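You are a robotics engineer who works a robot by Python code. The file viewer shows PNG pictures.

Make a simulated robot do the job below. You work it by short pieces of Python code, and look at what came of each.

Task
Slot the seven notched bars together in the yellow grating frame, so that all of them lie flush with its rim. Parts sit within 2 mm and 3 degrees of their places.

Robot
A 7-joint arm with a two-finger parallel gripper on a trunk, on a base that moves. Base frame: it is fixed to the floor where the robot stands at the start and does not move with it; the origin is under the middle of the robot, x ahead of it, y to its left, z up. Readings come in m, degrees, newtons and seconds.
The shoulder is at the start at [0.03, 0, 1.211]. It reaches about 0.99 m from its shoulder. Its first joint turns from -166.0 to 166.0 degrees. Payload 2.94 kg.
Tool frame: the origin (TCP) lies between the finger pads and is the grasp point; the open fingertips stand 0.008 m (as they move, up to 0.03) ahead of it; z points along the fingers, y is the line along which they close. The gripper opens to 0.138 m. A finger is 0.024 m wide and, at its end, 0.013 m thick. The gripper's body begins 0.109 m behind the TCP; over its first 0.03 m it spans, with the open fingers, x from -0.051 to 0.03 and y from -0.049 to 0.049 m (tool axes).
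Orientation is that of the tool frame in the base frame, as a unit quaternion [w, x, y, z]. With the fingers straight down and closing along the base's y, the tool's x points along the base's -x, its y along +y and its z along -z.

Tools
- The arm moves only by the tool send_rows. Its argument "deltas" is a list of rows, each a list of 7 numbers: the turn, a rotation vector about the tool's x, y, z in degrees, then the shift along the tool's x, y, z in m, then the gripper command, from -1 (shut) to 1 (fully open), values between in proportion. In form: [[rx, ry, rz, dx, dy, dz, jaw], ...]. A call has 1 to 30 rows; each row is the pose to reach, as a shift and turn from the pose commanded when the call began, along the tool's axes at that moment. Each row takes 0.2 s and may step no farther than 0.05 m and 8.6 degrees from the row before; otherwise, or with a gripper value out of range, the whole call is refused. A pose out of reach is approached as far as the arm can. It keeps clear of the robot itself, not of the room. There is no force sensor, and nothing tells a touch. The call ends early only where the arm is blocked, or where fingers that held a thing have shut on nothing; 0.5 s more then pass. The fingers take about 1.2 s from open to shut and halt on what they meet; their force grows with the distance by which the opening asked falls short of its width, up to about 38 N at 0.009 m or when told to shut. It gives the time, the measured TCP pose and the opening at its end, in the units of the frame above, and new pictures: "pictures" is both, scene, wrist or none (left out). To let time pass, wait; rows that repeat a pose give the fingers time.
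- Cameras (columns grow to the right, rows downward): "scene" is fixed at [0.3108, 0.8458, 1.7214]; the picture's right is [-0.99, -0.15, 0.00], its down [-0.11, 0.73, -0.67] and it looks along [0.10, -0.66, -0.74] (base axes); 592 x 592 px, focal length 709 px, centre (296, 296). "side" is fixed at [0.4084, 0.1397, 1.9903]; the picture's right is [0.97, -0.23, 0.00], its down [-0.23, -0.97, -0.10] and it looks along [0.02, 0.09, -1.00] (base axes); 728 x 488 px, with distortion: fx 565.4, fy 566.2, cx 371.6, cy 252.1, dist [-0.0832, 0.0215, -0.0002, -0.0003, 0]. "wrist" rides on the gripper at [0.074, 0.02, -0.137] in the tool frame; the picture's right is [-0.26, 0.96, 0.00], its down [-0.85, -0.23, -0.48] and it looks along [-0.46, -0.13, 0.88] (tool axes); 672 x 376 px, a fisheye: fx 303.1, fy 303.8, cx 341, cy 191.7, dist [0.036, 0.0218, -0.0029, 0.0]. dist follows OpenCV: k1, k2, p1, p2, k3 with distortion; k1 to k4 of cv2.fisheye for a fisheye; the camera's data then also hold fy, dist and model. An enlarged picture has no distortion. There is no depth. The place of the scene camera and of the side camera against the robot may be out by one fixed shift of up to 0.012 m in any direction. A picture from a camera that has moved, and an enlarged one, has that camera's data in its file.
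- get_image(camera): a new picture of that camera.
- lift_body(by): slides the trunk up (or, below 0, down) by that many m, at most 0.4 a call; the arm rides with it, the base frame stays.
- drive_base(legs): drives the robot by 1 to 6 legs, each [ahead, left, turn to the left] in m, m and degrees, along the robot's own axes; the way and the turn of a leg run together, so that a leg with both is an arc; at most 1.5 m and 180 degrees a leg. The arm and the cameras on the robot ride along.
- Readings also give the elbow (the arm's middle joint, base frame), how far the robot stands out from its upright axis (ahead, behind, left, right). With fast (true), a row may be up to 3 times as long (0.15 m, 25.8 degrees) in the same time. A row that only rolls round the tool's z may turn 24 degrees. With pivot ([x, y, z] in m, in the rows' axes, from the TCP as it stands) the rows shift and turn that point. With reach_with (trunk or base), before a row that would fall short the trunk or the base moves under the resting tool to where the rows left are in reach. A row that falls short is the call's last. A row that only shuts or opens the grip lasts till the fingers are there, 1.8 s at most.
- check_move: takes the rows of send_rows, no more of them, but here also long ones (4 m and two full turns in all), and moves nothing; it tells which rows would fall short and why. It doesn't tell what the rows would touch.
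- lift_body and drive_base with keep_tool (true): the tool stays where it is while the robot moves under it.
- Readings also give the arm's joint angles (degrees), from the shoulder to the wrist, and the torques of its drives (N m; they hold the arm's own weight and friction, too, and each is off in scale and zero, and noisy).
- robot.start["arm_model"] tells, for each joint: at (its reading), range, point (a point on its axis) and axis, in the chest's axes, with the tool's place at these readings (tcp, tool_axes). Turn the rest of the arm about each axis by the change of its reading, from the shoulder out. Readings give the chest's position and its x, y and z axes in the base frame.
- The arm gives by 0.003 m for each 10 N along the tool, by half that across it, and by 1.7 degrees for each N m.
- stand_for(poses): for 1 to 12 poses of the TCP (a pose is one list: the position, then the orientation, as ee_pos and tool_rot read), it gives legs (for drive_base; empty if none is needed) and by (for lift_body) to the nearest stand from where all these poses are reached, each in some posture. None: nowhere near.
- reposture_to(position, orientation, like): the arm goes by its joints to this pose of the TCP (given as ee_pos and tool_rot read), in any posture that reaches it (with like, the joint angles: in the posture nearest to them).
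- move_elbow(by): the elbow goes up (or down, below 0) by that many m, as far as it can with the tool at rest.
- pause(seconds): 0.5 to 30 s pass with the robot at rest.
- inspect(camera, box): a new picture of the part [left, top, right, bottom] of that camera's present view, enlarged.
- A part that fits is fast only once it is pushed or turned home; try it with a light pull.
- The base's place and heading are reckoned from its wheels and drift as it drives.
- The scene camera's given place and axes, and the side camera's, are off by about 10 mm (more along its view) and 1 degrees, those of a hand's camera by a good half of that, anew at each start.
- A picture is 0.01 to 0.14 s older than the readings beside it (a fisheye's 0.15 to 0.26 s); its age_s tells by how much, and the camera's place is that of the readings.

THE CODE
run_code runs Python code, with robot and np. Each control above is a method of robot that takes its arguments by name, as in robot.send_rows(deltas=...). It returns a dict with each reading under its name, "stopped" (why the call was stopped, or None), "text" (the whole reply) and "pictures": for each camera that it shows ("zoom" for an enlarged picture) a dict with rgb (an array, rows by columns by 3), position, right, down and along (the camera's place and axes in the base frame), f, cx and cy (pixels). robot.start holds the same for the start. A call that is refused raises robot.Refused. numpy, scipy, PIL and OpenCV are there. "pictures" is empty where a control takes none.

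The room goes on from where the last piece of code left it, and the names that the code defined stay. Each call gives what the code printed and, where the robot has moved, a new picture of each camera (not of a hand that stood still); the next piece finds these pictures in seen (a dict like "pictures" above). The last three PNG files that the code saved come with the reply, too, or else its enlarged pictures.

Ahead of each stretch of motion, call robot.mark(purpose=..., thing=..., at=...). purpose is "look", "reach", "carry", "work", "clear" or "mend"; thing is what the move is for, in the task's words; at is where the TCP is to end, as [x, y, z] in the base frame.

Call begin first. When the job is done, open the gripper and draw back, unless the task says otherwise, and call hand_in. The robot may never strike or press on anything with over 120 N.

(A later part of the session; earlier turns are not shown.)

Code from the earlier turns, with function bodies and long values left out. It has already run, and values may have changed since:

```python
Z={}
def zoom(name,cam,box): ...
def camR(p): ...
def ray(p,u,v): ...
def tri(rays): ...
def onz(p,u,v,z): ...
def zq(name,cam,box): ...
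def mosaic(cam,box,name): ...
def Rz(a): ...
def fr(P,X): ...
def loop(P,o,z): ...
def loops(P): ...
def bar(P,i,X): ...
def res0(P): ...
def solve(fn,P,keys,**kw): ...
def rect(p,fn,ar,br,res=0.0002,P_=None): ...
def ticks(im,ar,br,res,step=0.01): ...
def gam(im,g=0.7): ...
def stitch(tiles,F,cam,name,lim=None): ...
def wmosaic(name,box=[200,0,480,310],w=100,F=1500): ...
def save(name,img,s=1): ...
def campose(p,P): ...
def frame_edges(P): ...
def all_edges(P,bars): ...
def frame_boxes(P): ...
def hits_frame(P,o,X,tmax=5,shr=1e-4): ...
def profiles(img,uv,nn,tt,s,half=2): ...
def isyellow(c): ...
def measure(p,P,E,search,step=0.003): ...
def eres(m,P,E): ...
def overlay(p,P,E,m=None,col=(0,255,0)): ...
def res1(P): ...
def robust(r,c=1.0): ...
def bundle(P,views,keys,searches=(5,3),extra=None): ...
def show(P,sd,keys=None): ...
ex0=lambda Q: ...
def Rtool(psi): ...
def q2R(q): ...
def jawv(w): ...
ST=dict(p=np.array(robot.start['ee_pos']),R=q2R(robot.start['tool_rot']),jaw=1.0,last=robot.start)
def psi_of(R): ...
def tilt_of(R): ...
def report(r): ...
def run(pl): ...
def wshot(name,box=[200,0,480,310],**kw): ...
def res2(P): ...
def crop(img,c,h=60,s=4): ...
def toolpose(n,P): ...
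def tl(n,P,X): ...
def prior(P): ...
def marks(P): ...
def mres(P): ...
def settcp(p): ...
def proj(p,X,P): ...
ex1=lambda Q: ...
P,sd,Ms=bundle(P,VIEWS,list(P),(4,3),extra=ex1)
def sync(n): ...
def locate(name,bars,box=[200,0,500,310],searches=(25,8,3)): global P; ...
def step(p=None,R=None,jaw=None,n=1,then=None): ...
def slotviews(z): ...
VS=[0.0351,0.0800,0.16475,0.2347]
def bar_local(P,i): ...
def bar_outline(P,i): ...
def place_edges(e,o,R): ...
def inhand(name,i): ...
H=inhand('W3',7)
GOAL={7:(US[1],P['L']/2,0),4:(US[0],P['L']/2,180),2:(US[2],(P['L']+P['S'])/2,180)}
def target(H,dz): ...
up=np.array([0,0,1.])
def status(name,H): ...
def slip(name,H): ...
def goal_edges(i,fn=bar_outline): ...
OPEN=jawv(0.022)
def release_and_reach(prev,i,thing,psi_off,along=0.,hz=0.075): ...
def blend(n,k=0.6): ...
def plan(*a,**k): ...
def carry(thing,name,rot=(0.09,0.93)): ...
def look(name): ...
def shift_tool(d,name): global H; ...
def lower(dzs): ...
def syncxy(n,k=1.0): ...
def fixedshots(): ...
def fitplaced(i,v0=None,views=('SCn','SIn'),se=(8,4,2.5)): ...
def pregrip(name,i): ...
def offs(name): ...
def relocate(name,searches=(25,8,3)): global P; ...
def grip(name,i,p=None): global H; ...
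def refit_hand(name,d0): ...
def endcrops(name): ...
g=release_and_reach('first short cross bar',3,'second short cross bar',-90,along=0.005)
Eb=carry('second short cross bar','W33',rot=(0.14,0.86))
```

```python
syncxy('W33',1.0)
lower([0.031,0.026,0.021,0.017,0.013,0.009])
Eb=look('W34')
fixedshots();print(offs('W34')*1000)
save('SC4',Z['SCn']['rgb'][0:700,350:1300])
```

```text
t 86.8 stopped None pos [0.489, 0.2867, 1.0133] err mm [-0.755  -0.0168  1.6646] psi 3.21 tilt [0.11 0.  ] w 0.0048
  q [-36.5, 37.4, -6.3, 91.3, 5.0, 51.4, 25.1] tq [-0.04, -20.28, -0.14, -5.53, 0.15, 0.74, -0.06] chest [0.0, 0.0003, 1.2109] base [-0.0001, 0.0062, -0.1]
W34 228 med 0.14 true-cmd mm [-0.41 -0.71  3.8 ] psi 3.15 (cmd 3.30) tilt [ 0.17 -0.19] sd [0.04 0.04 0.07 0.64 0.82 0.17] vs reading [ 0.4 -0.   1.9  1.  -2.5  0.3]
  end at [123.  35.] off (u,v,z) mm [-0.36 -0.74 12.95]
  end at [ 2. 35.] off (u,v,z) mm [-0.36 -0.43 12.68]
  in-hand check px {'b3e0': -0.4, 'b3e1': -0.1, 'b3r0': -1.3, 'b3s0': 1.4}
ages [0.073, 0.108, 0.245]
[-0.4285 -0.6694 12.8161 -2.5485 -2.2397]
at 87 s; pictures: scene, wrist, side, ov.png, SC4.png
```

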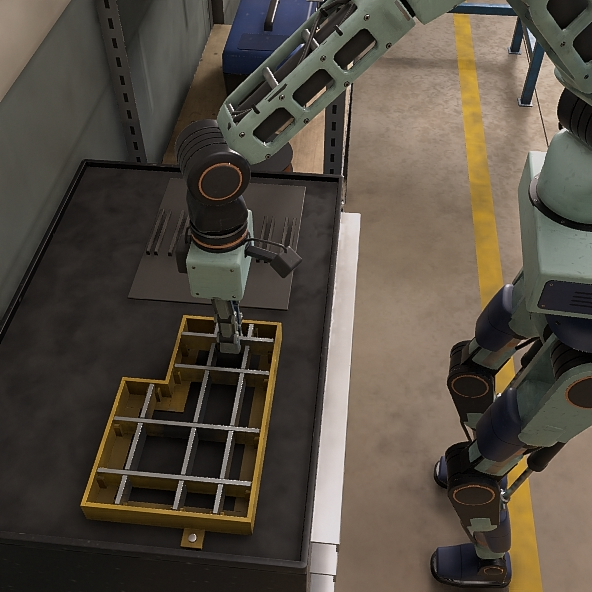

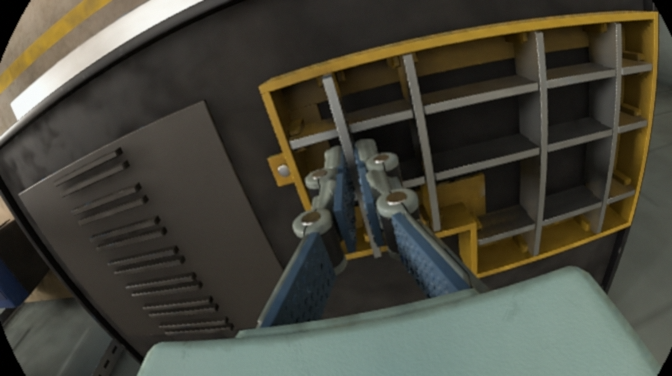

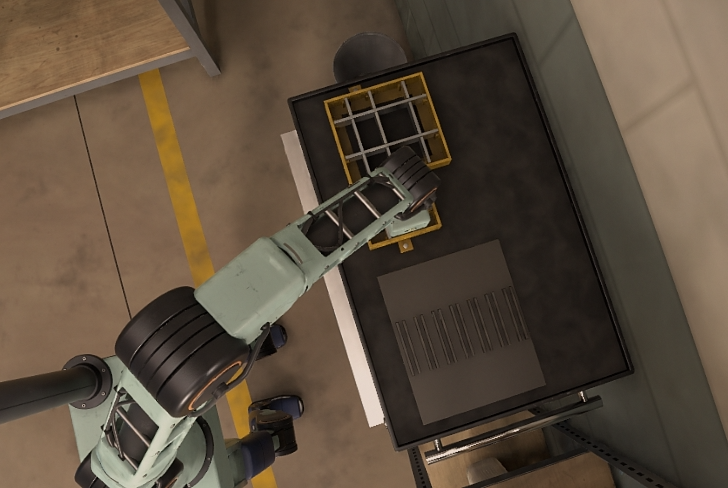

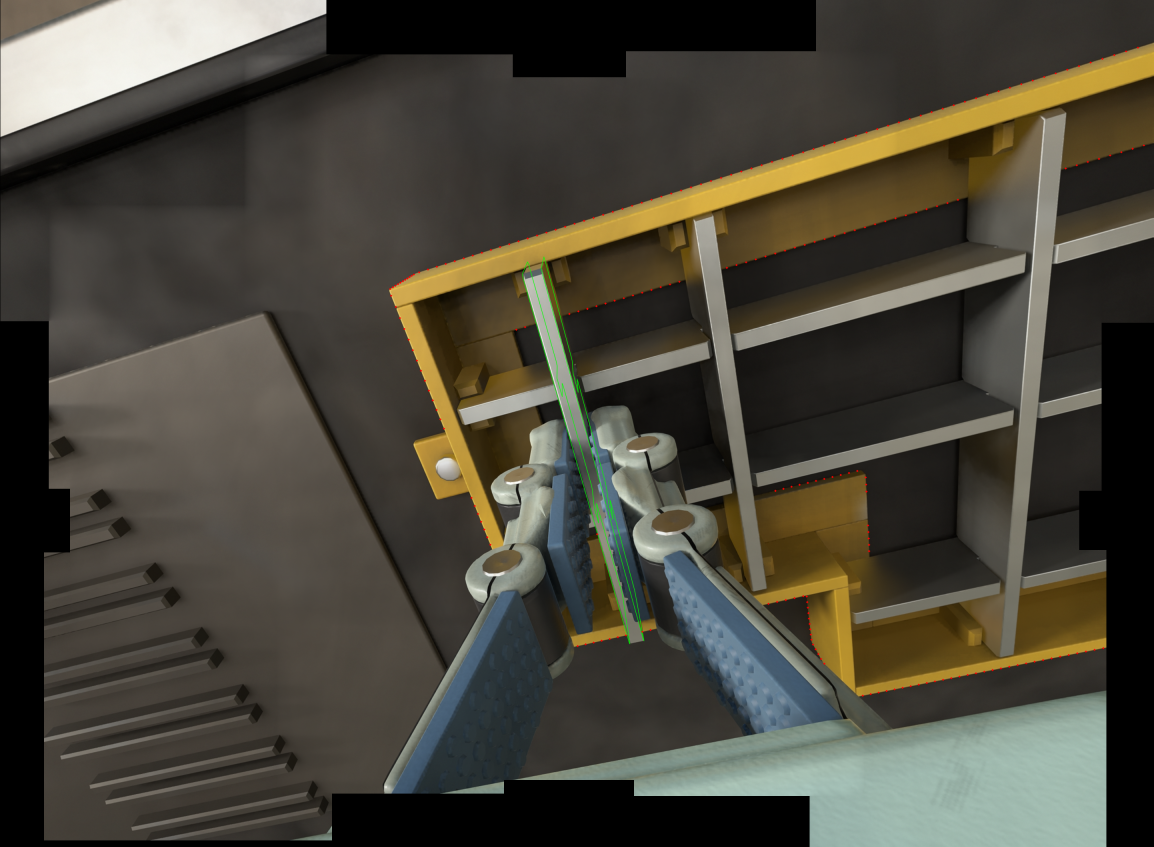

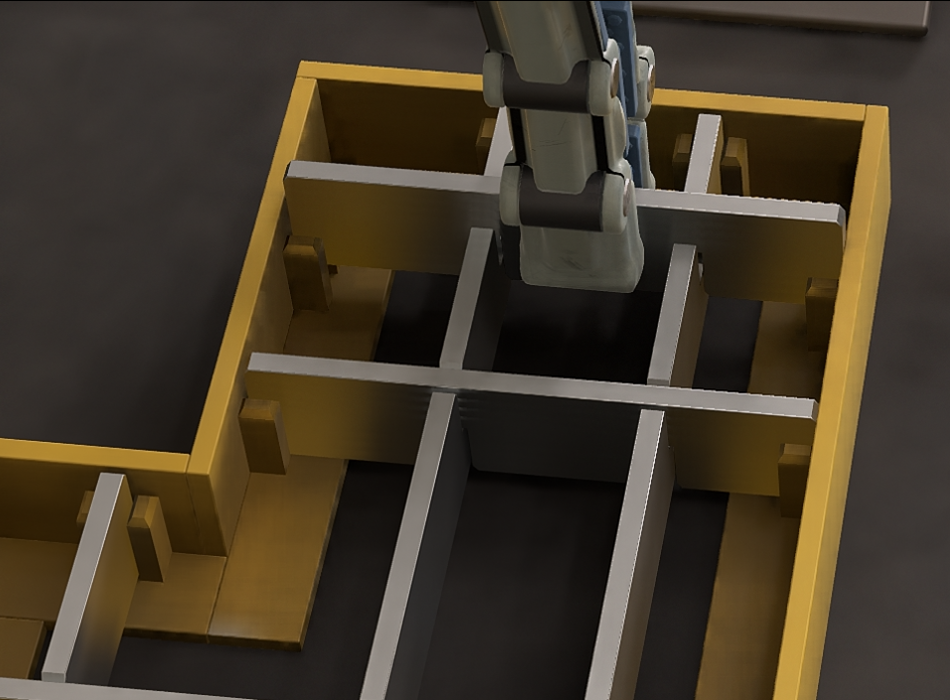

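```python
syncxy('W34',1.0)
robot.mark(purpose='work',thing='second short cross bar',at=[float(x) for x in target(H,0)[0]])
lower([0.005,0.001,-0.002,-0.003])
Eb=look('W35')
fixedshots()
save('SC4',overlay(Z['SCn'],P,goal_edges(3,bar_local))[0:700,350:1300])
```

```text
t 87.8 stopped None pos [0.4886, 0.2875, 1.0031] err mm [-1.155   0.7832  3.4646] psi 3.32 tilt [0.11 0.  ] w 0.0048
  q [-36.4, 38.5, -6.1, 91.3, 5.1, 50.4, 25.0] tq [-0.39, -18.01, -0.29, -5.09, 0.06, -0.7, -0.01] chest [-0.0007, 0.0, 1.211] base [-0.0001, 0.0062, -0.1]
W35 214 med 0.10 true-cmd mm [-0.3  -0.13  3.07] psi 3.27 (cmd 3.30) tilt [ 0.11 -0.07] sd [0.03 0.03 0.06 0.58 0.76 0.17] vs reading [-2.1 -0.2 -0.9  0.3 -0.7  2.5]
  end at [123.  35.] off (u,v,z) mm [-0.3  -0.07  0.08]
  end at [ 2. 35.] off (u,v,z) mm [-0.3  -0.    0.07]
  in-hand check px {'b3e0': -0.7, 'b3e1': -0.6, 'b3r0': -2.0, 'b3s0': 2.1}
ages [0.07, 0.105, 0.243]
at 88 s; pictures: scene, wrist, side, ov.png, SC4.png
```

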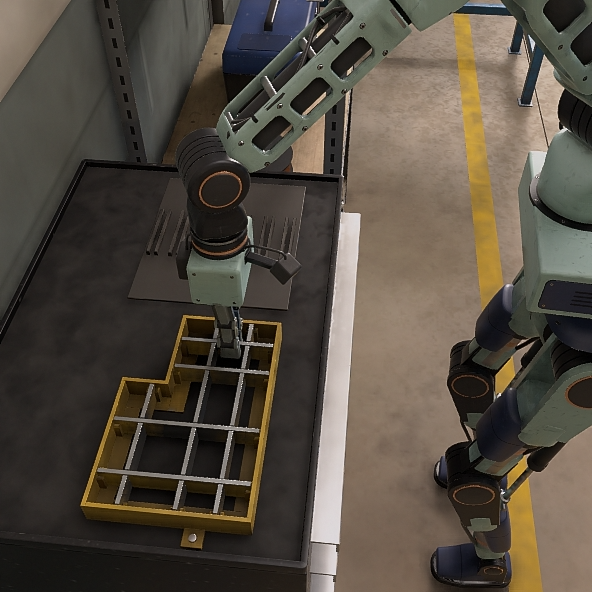

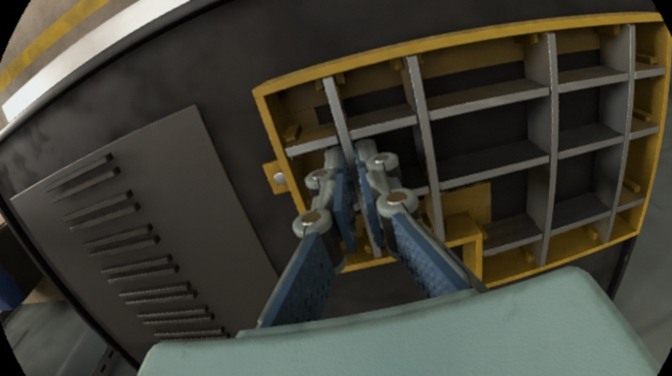

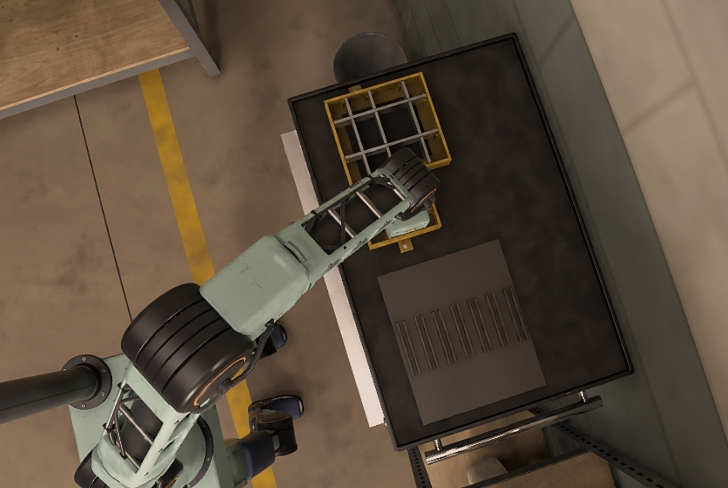

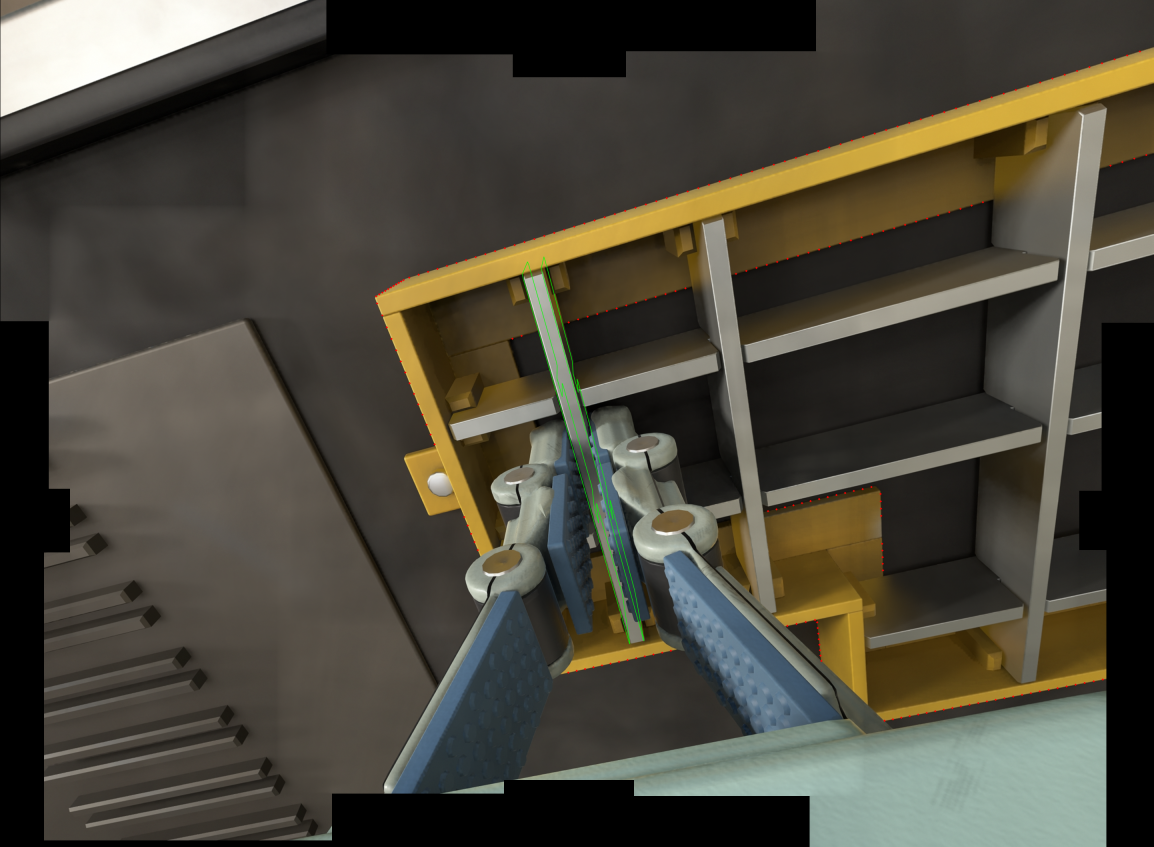

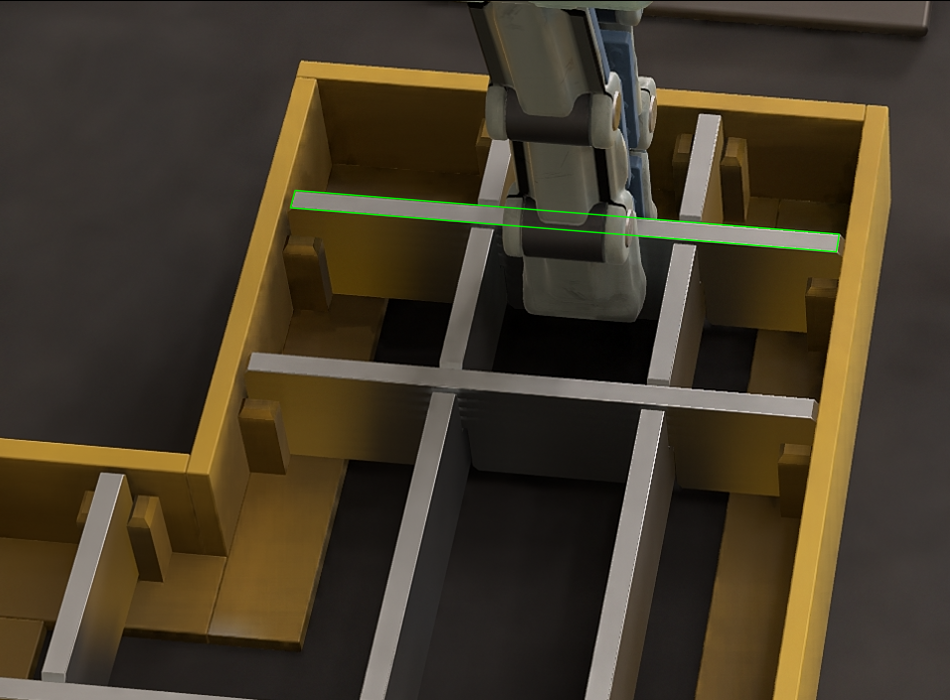

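```python
home=np.array([0.31,0.30,1.22])
robot.mark(purpose='clear',thing='second short cross bar',at=[float(x) for x in home])
r=run(step(jaw=OPEN));assert r['width']>0.015
pl=plan([ST['p']+0.025*up,ST['p']+0.12*up,home],jaw=1,jw=(0.3,1),acc=0.010);print(pl['path'])
run(pl)
fixedshots()
GOAL.update({1:(P['W1']/2,VS[2],-90),5:(P['W1']/2,VS[3],90),6:(P['W2']/2,VS[1],-90),3:(P['W2']/2,VS[0],90)})
for i in(7,4,2,1,5,6,3):fitplaced(i)
for n in('SCn','SIn'):
    E=frame_edges(P);print('frame residual px',np.median(np.abs(eres(measure(Z[n],P,E,5),P,E))))
save('SC4',Z['SCn']['rgb'],0.8);save('SI5',Z['SIn']['rgb'])
```

```text
t 88.4 stopped None pos [0.489, 0.2877, 1.0013] err mm [-0.755   0.9832  1.6646] psi 3.32 tilt [0.11 0.  ] w 0.0221
  q [-36.4, 38.7, -6.1, 91.4, 5.1, 50.2, 25.0] tq [-0.14, -20.0, -0.44, -6.39, 0.02, -0.17, -0.05] chest [-0.0005, 0.0001, 1.2108] base [-0.0001, 0.0062, -0.1]
[[ 0.4898  0.2867  1.0086  3.2999 -0.6812]
 [ 0.4898  0.2867  1.0274  3.2999 -0.6812]
 [ 0.4898  0.2867  1.0561  3.2999 -0.6812]
 [ 0.4827  0.2872  1.093   3.2999 -0.6807]
 [ 0.455   0.2893  1.1241  3.2999 -0.4143]
 [ 0.4225  0.2917  1.1501  3.2999 -0.048 ]
 [ 0.388   0.2942  1.1735  3.2999  0.3183]
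 [ 0.3562  0.2966  1.1933  3.2999  0.6478]
 [ 0.3323  0.2983  1.2073  3.2999  0.8907]
 [ 0.3169  0.2995  1.2161  3.2999  0.99  ]
 [ 0.31    0.3     1.22    3.2999  1.    ]]
t 91.1 stopped None pos [0.3102, 0.3005, 1.2221] err mm [0.2 0.5 2.1] psi 3.21 tilt [-0.23 -0.01] w 0.1376
  q [-50.7, 5.2, -3.8, 102.2, 0.2, 72.6, 43.6] tq [0.77, -12.38, -0.23, -7.06, 0.08, 0.06, -0.12] chest [-0.0003, 0.0003, 1.2111] base [-0.0001, 0.0062, -0.1]
ages [0.112, 0.08, 0.251]
bar 7 n [254, 252] med 0.17 off mm [-0.02  0.    0.21] yaw,pitch deg [-0.1   0.05] end z [0.1, 0.32] sd [0.02 0.06 0.1  0.23 0.9 ]
bar 4 n [254, 250] med 0.16 off mm [-0.01 -0.02  0.25] yaw,pitch deg [-0.11 -0.07] end z [0.41, 0.09] sd [0.02 0.06 0.1  0.2  0.91]
bar 2 n [154, 154] med 0.21 off mm [ 0.27 -0.    0.26] yaw,pitch deg [-0.03  0.  ] end z [0.25, 0.26] sd [0.04 0.07 0.12 0.59 1.81]
bar 1 n [180, 180] med 0.20 off mm [0.52 0.41 0.16] yaw,pitch deg [0.05 0.05] end z [0.09, 0.24] sd [0.1  0.02 0.04 0.37 0.72]
bar 5 n [177, 179] med 0.23 off mm [ 0.26 -0.07  0.21] yaw,pitch deg [ 0.13 -0.  ] end z [0.21, 0.2] sd [0.08 0.02 0.04 0.34 0.73]
bar 6 n [124, 124] med 0.20 off mm [-0.41 -0.02  0.13] yaw,pitch deg [-0.09  0.06] end z [0.06, 0.2] sd [0.09 0.02 0.04 0.72 1.26]
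bar 3 n [124, 124] med 0.19 off mm [-0.38  0.28  0.12] yaw,pitch deg [ 0.   -0.03] end z [0.15, 0.09] sd [0.09 0.03 0.04 0.75 1.27]
frame residual px 0.0736822458842499
frame residual px 0.11415229677911067
at 91 s; pictures: scene, wrist, side, SC4.png, SI5.png
```

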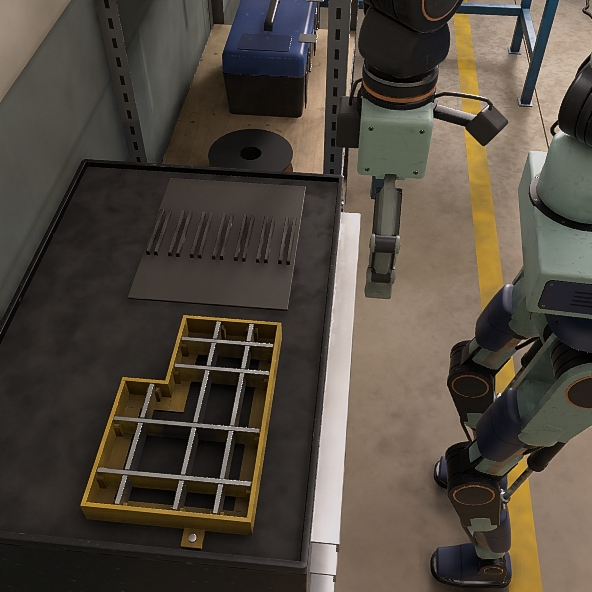

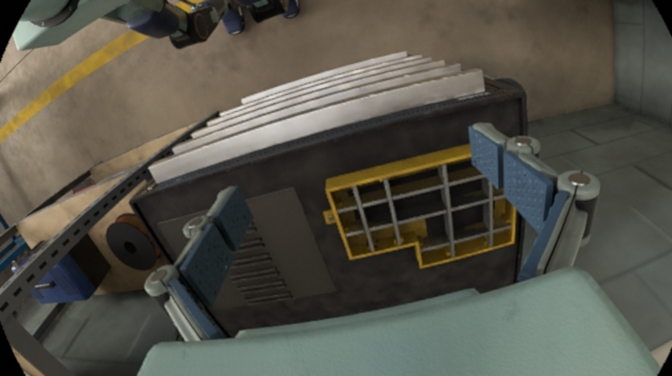

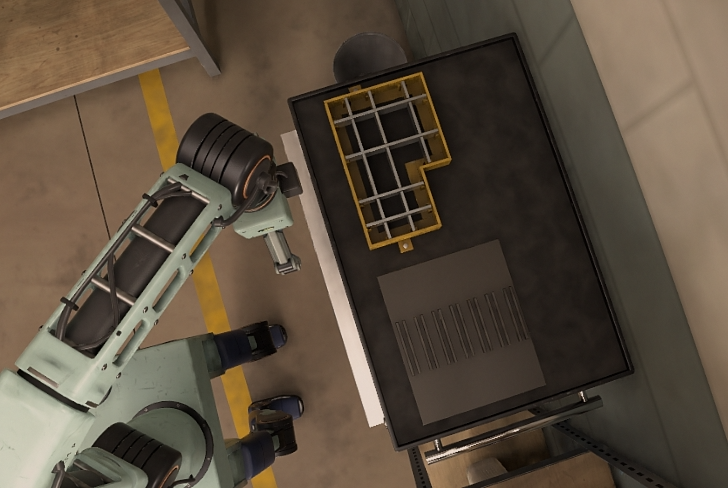

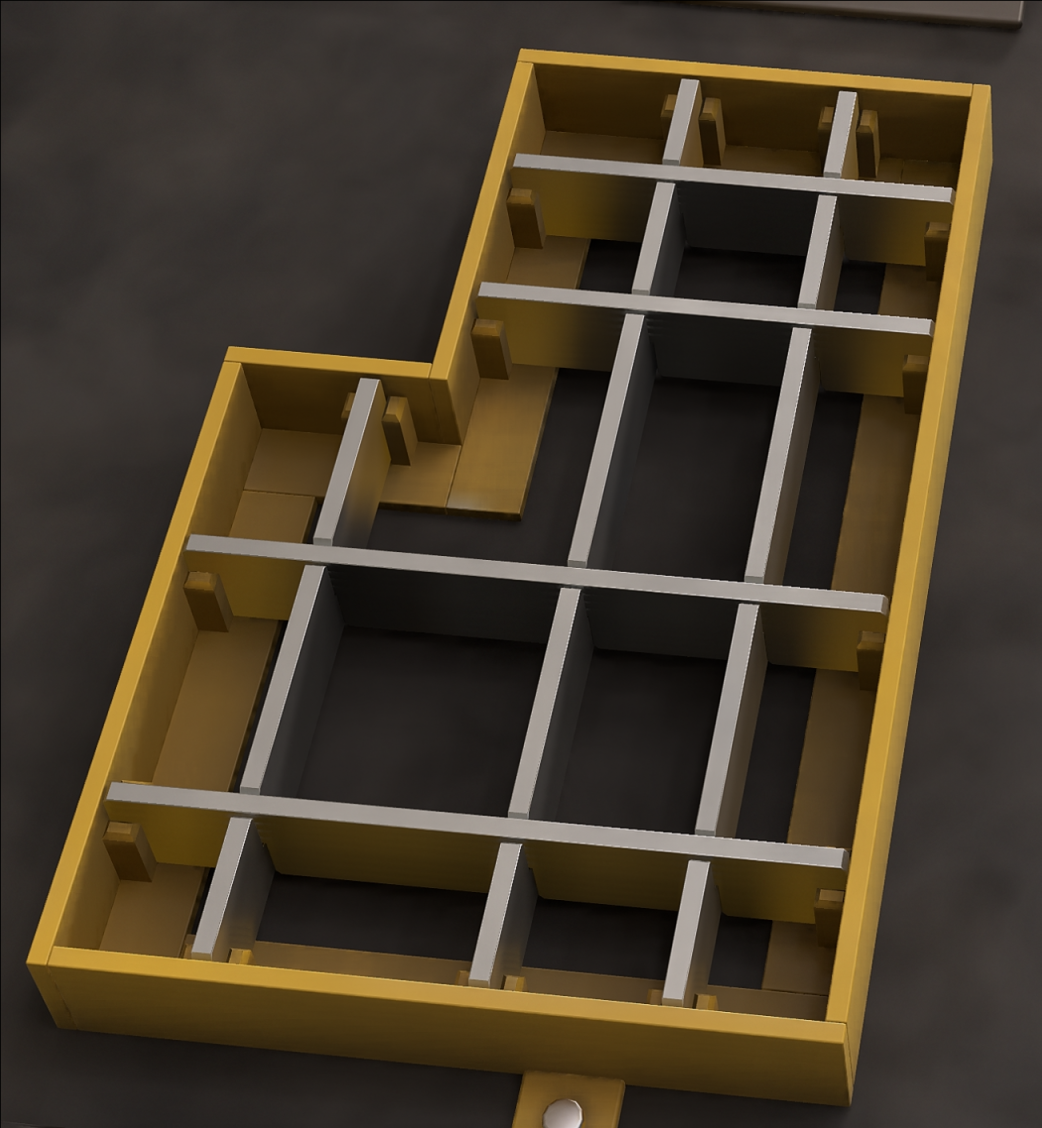

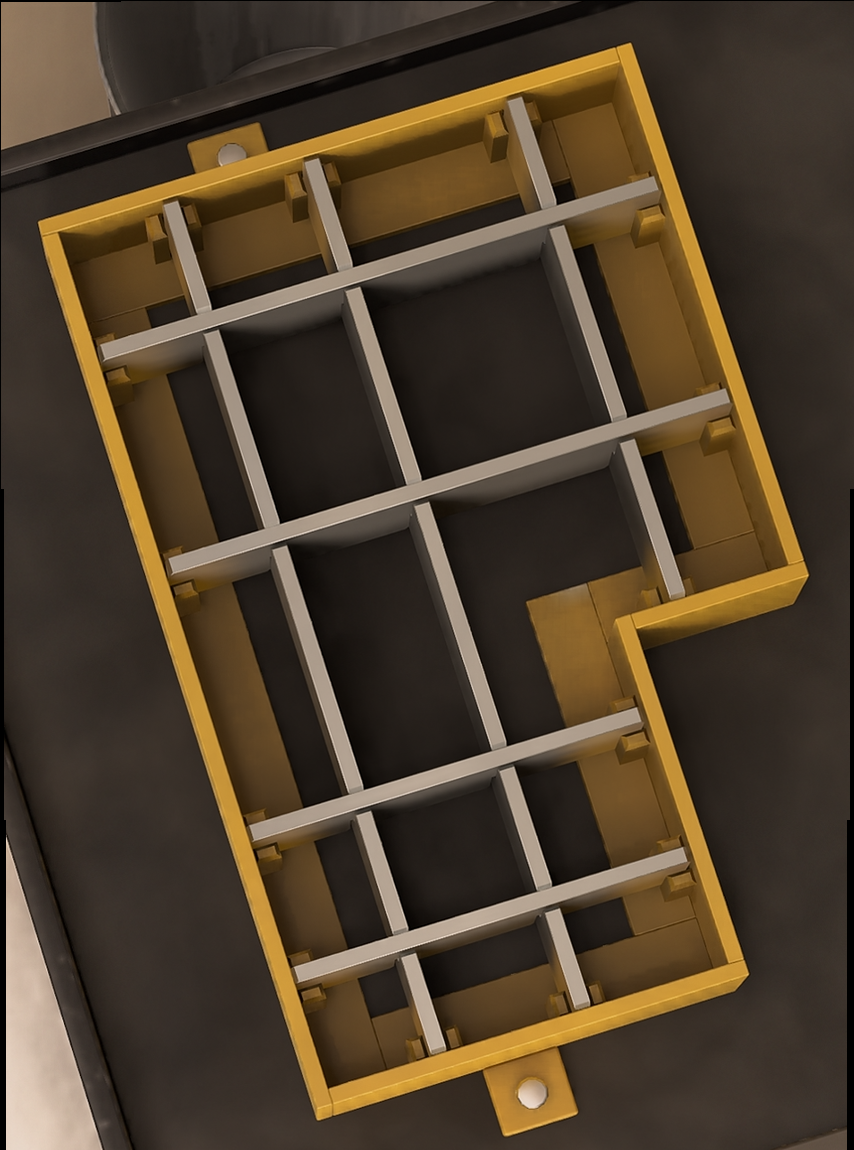

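Request:
hand_in()

```text
Handed in.
```

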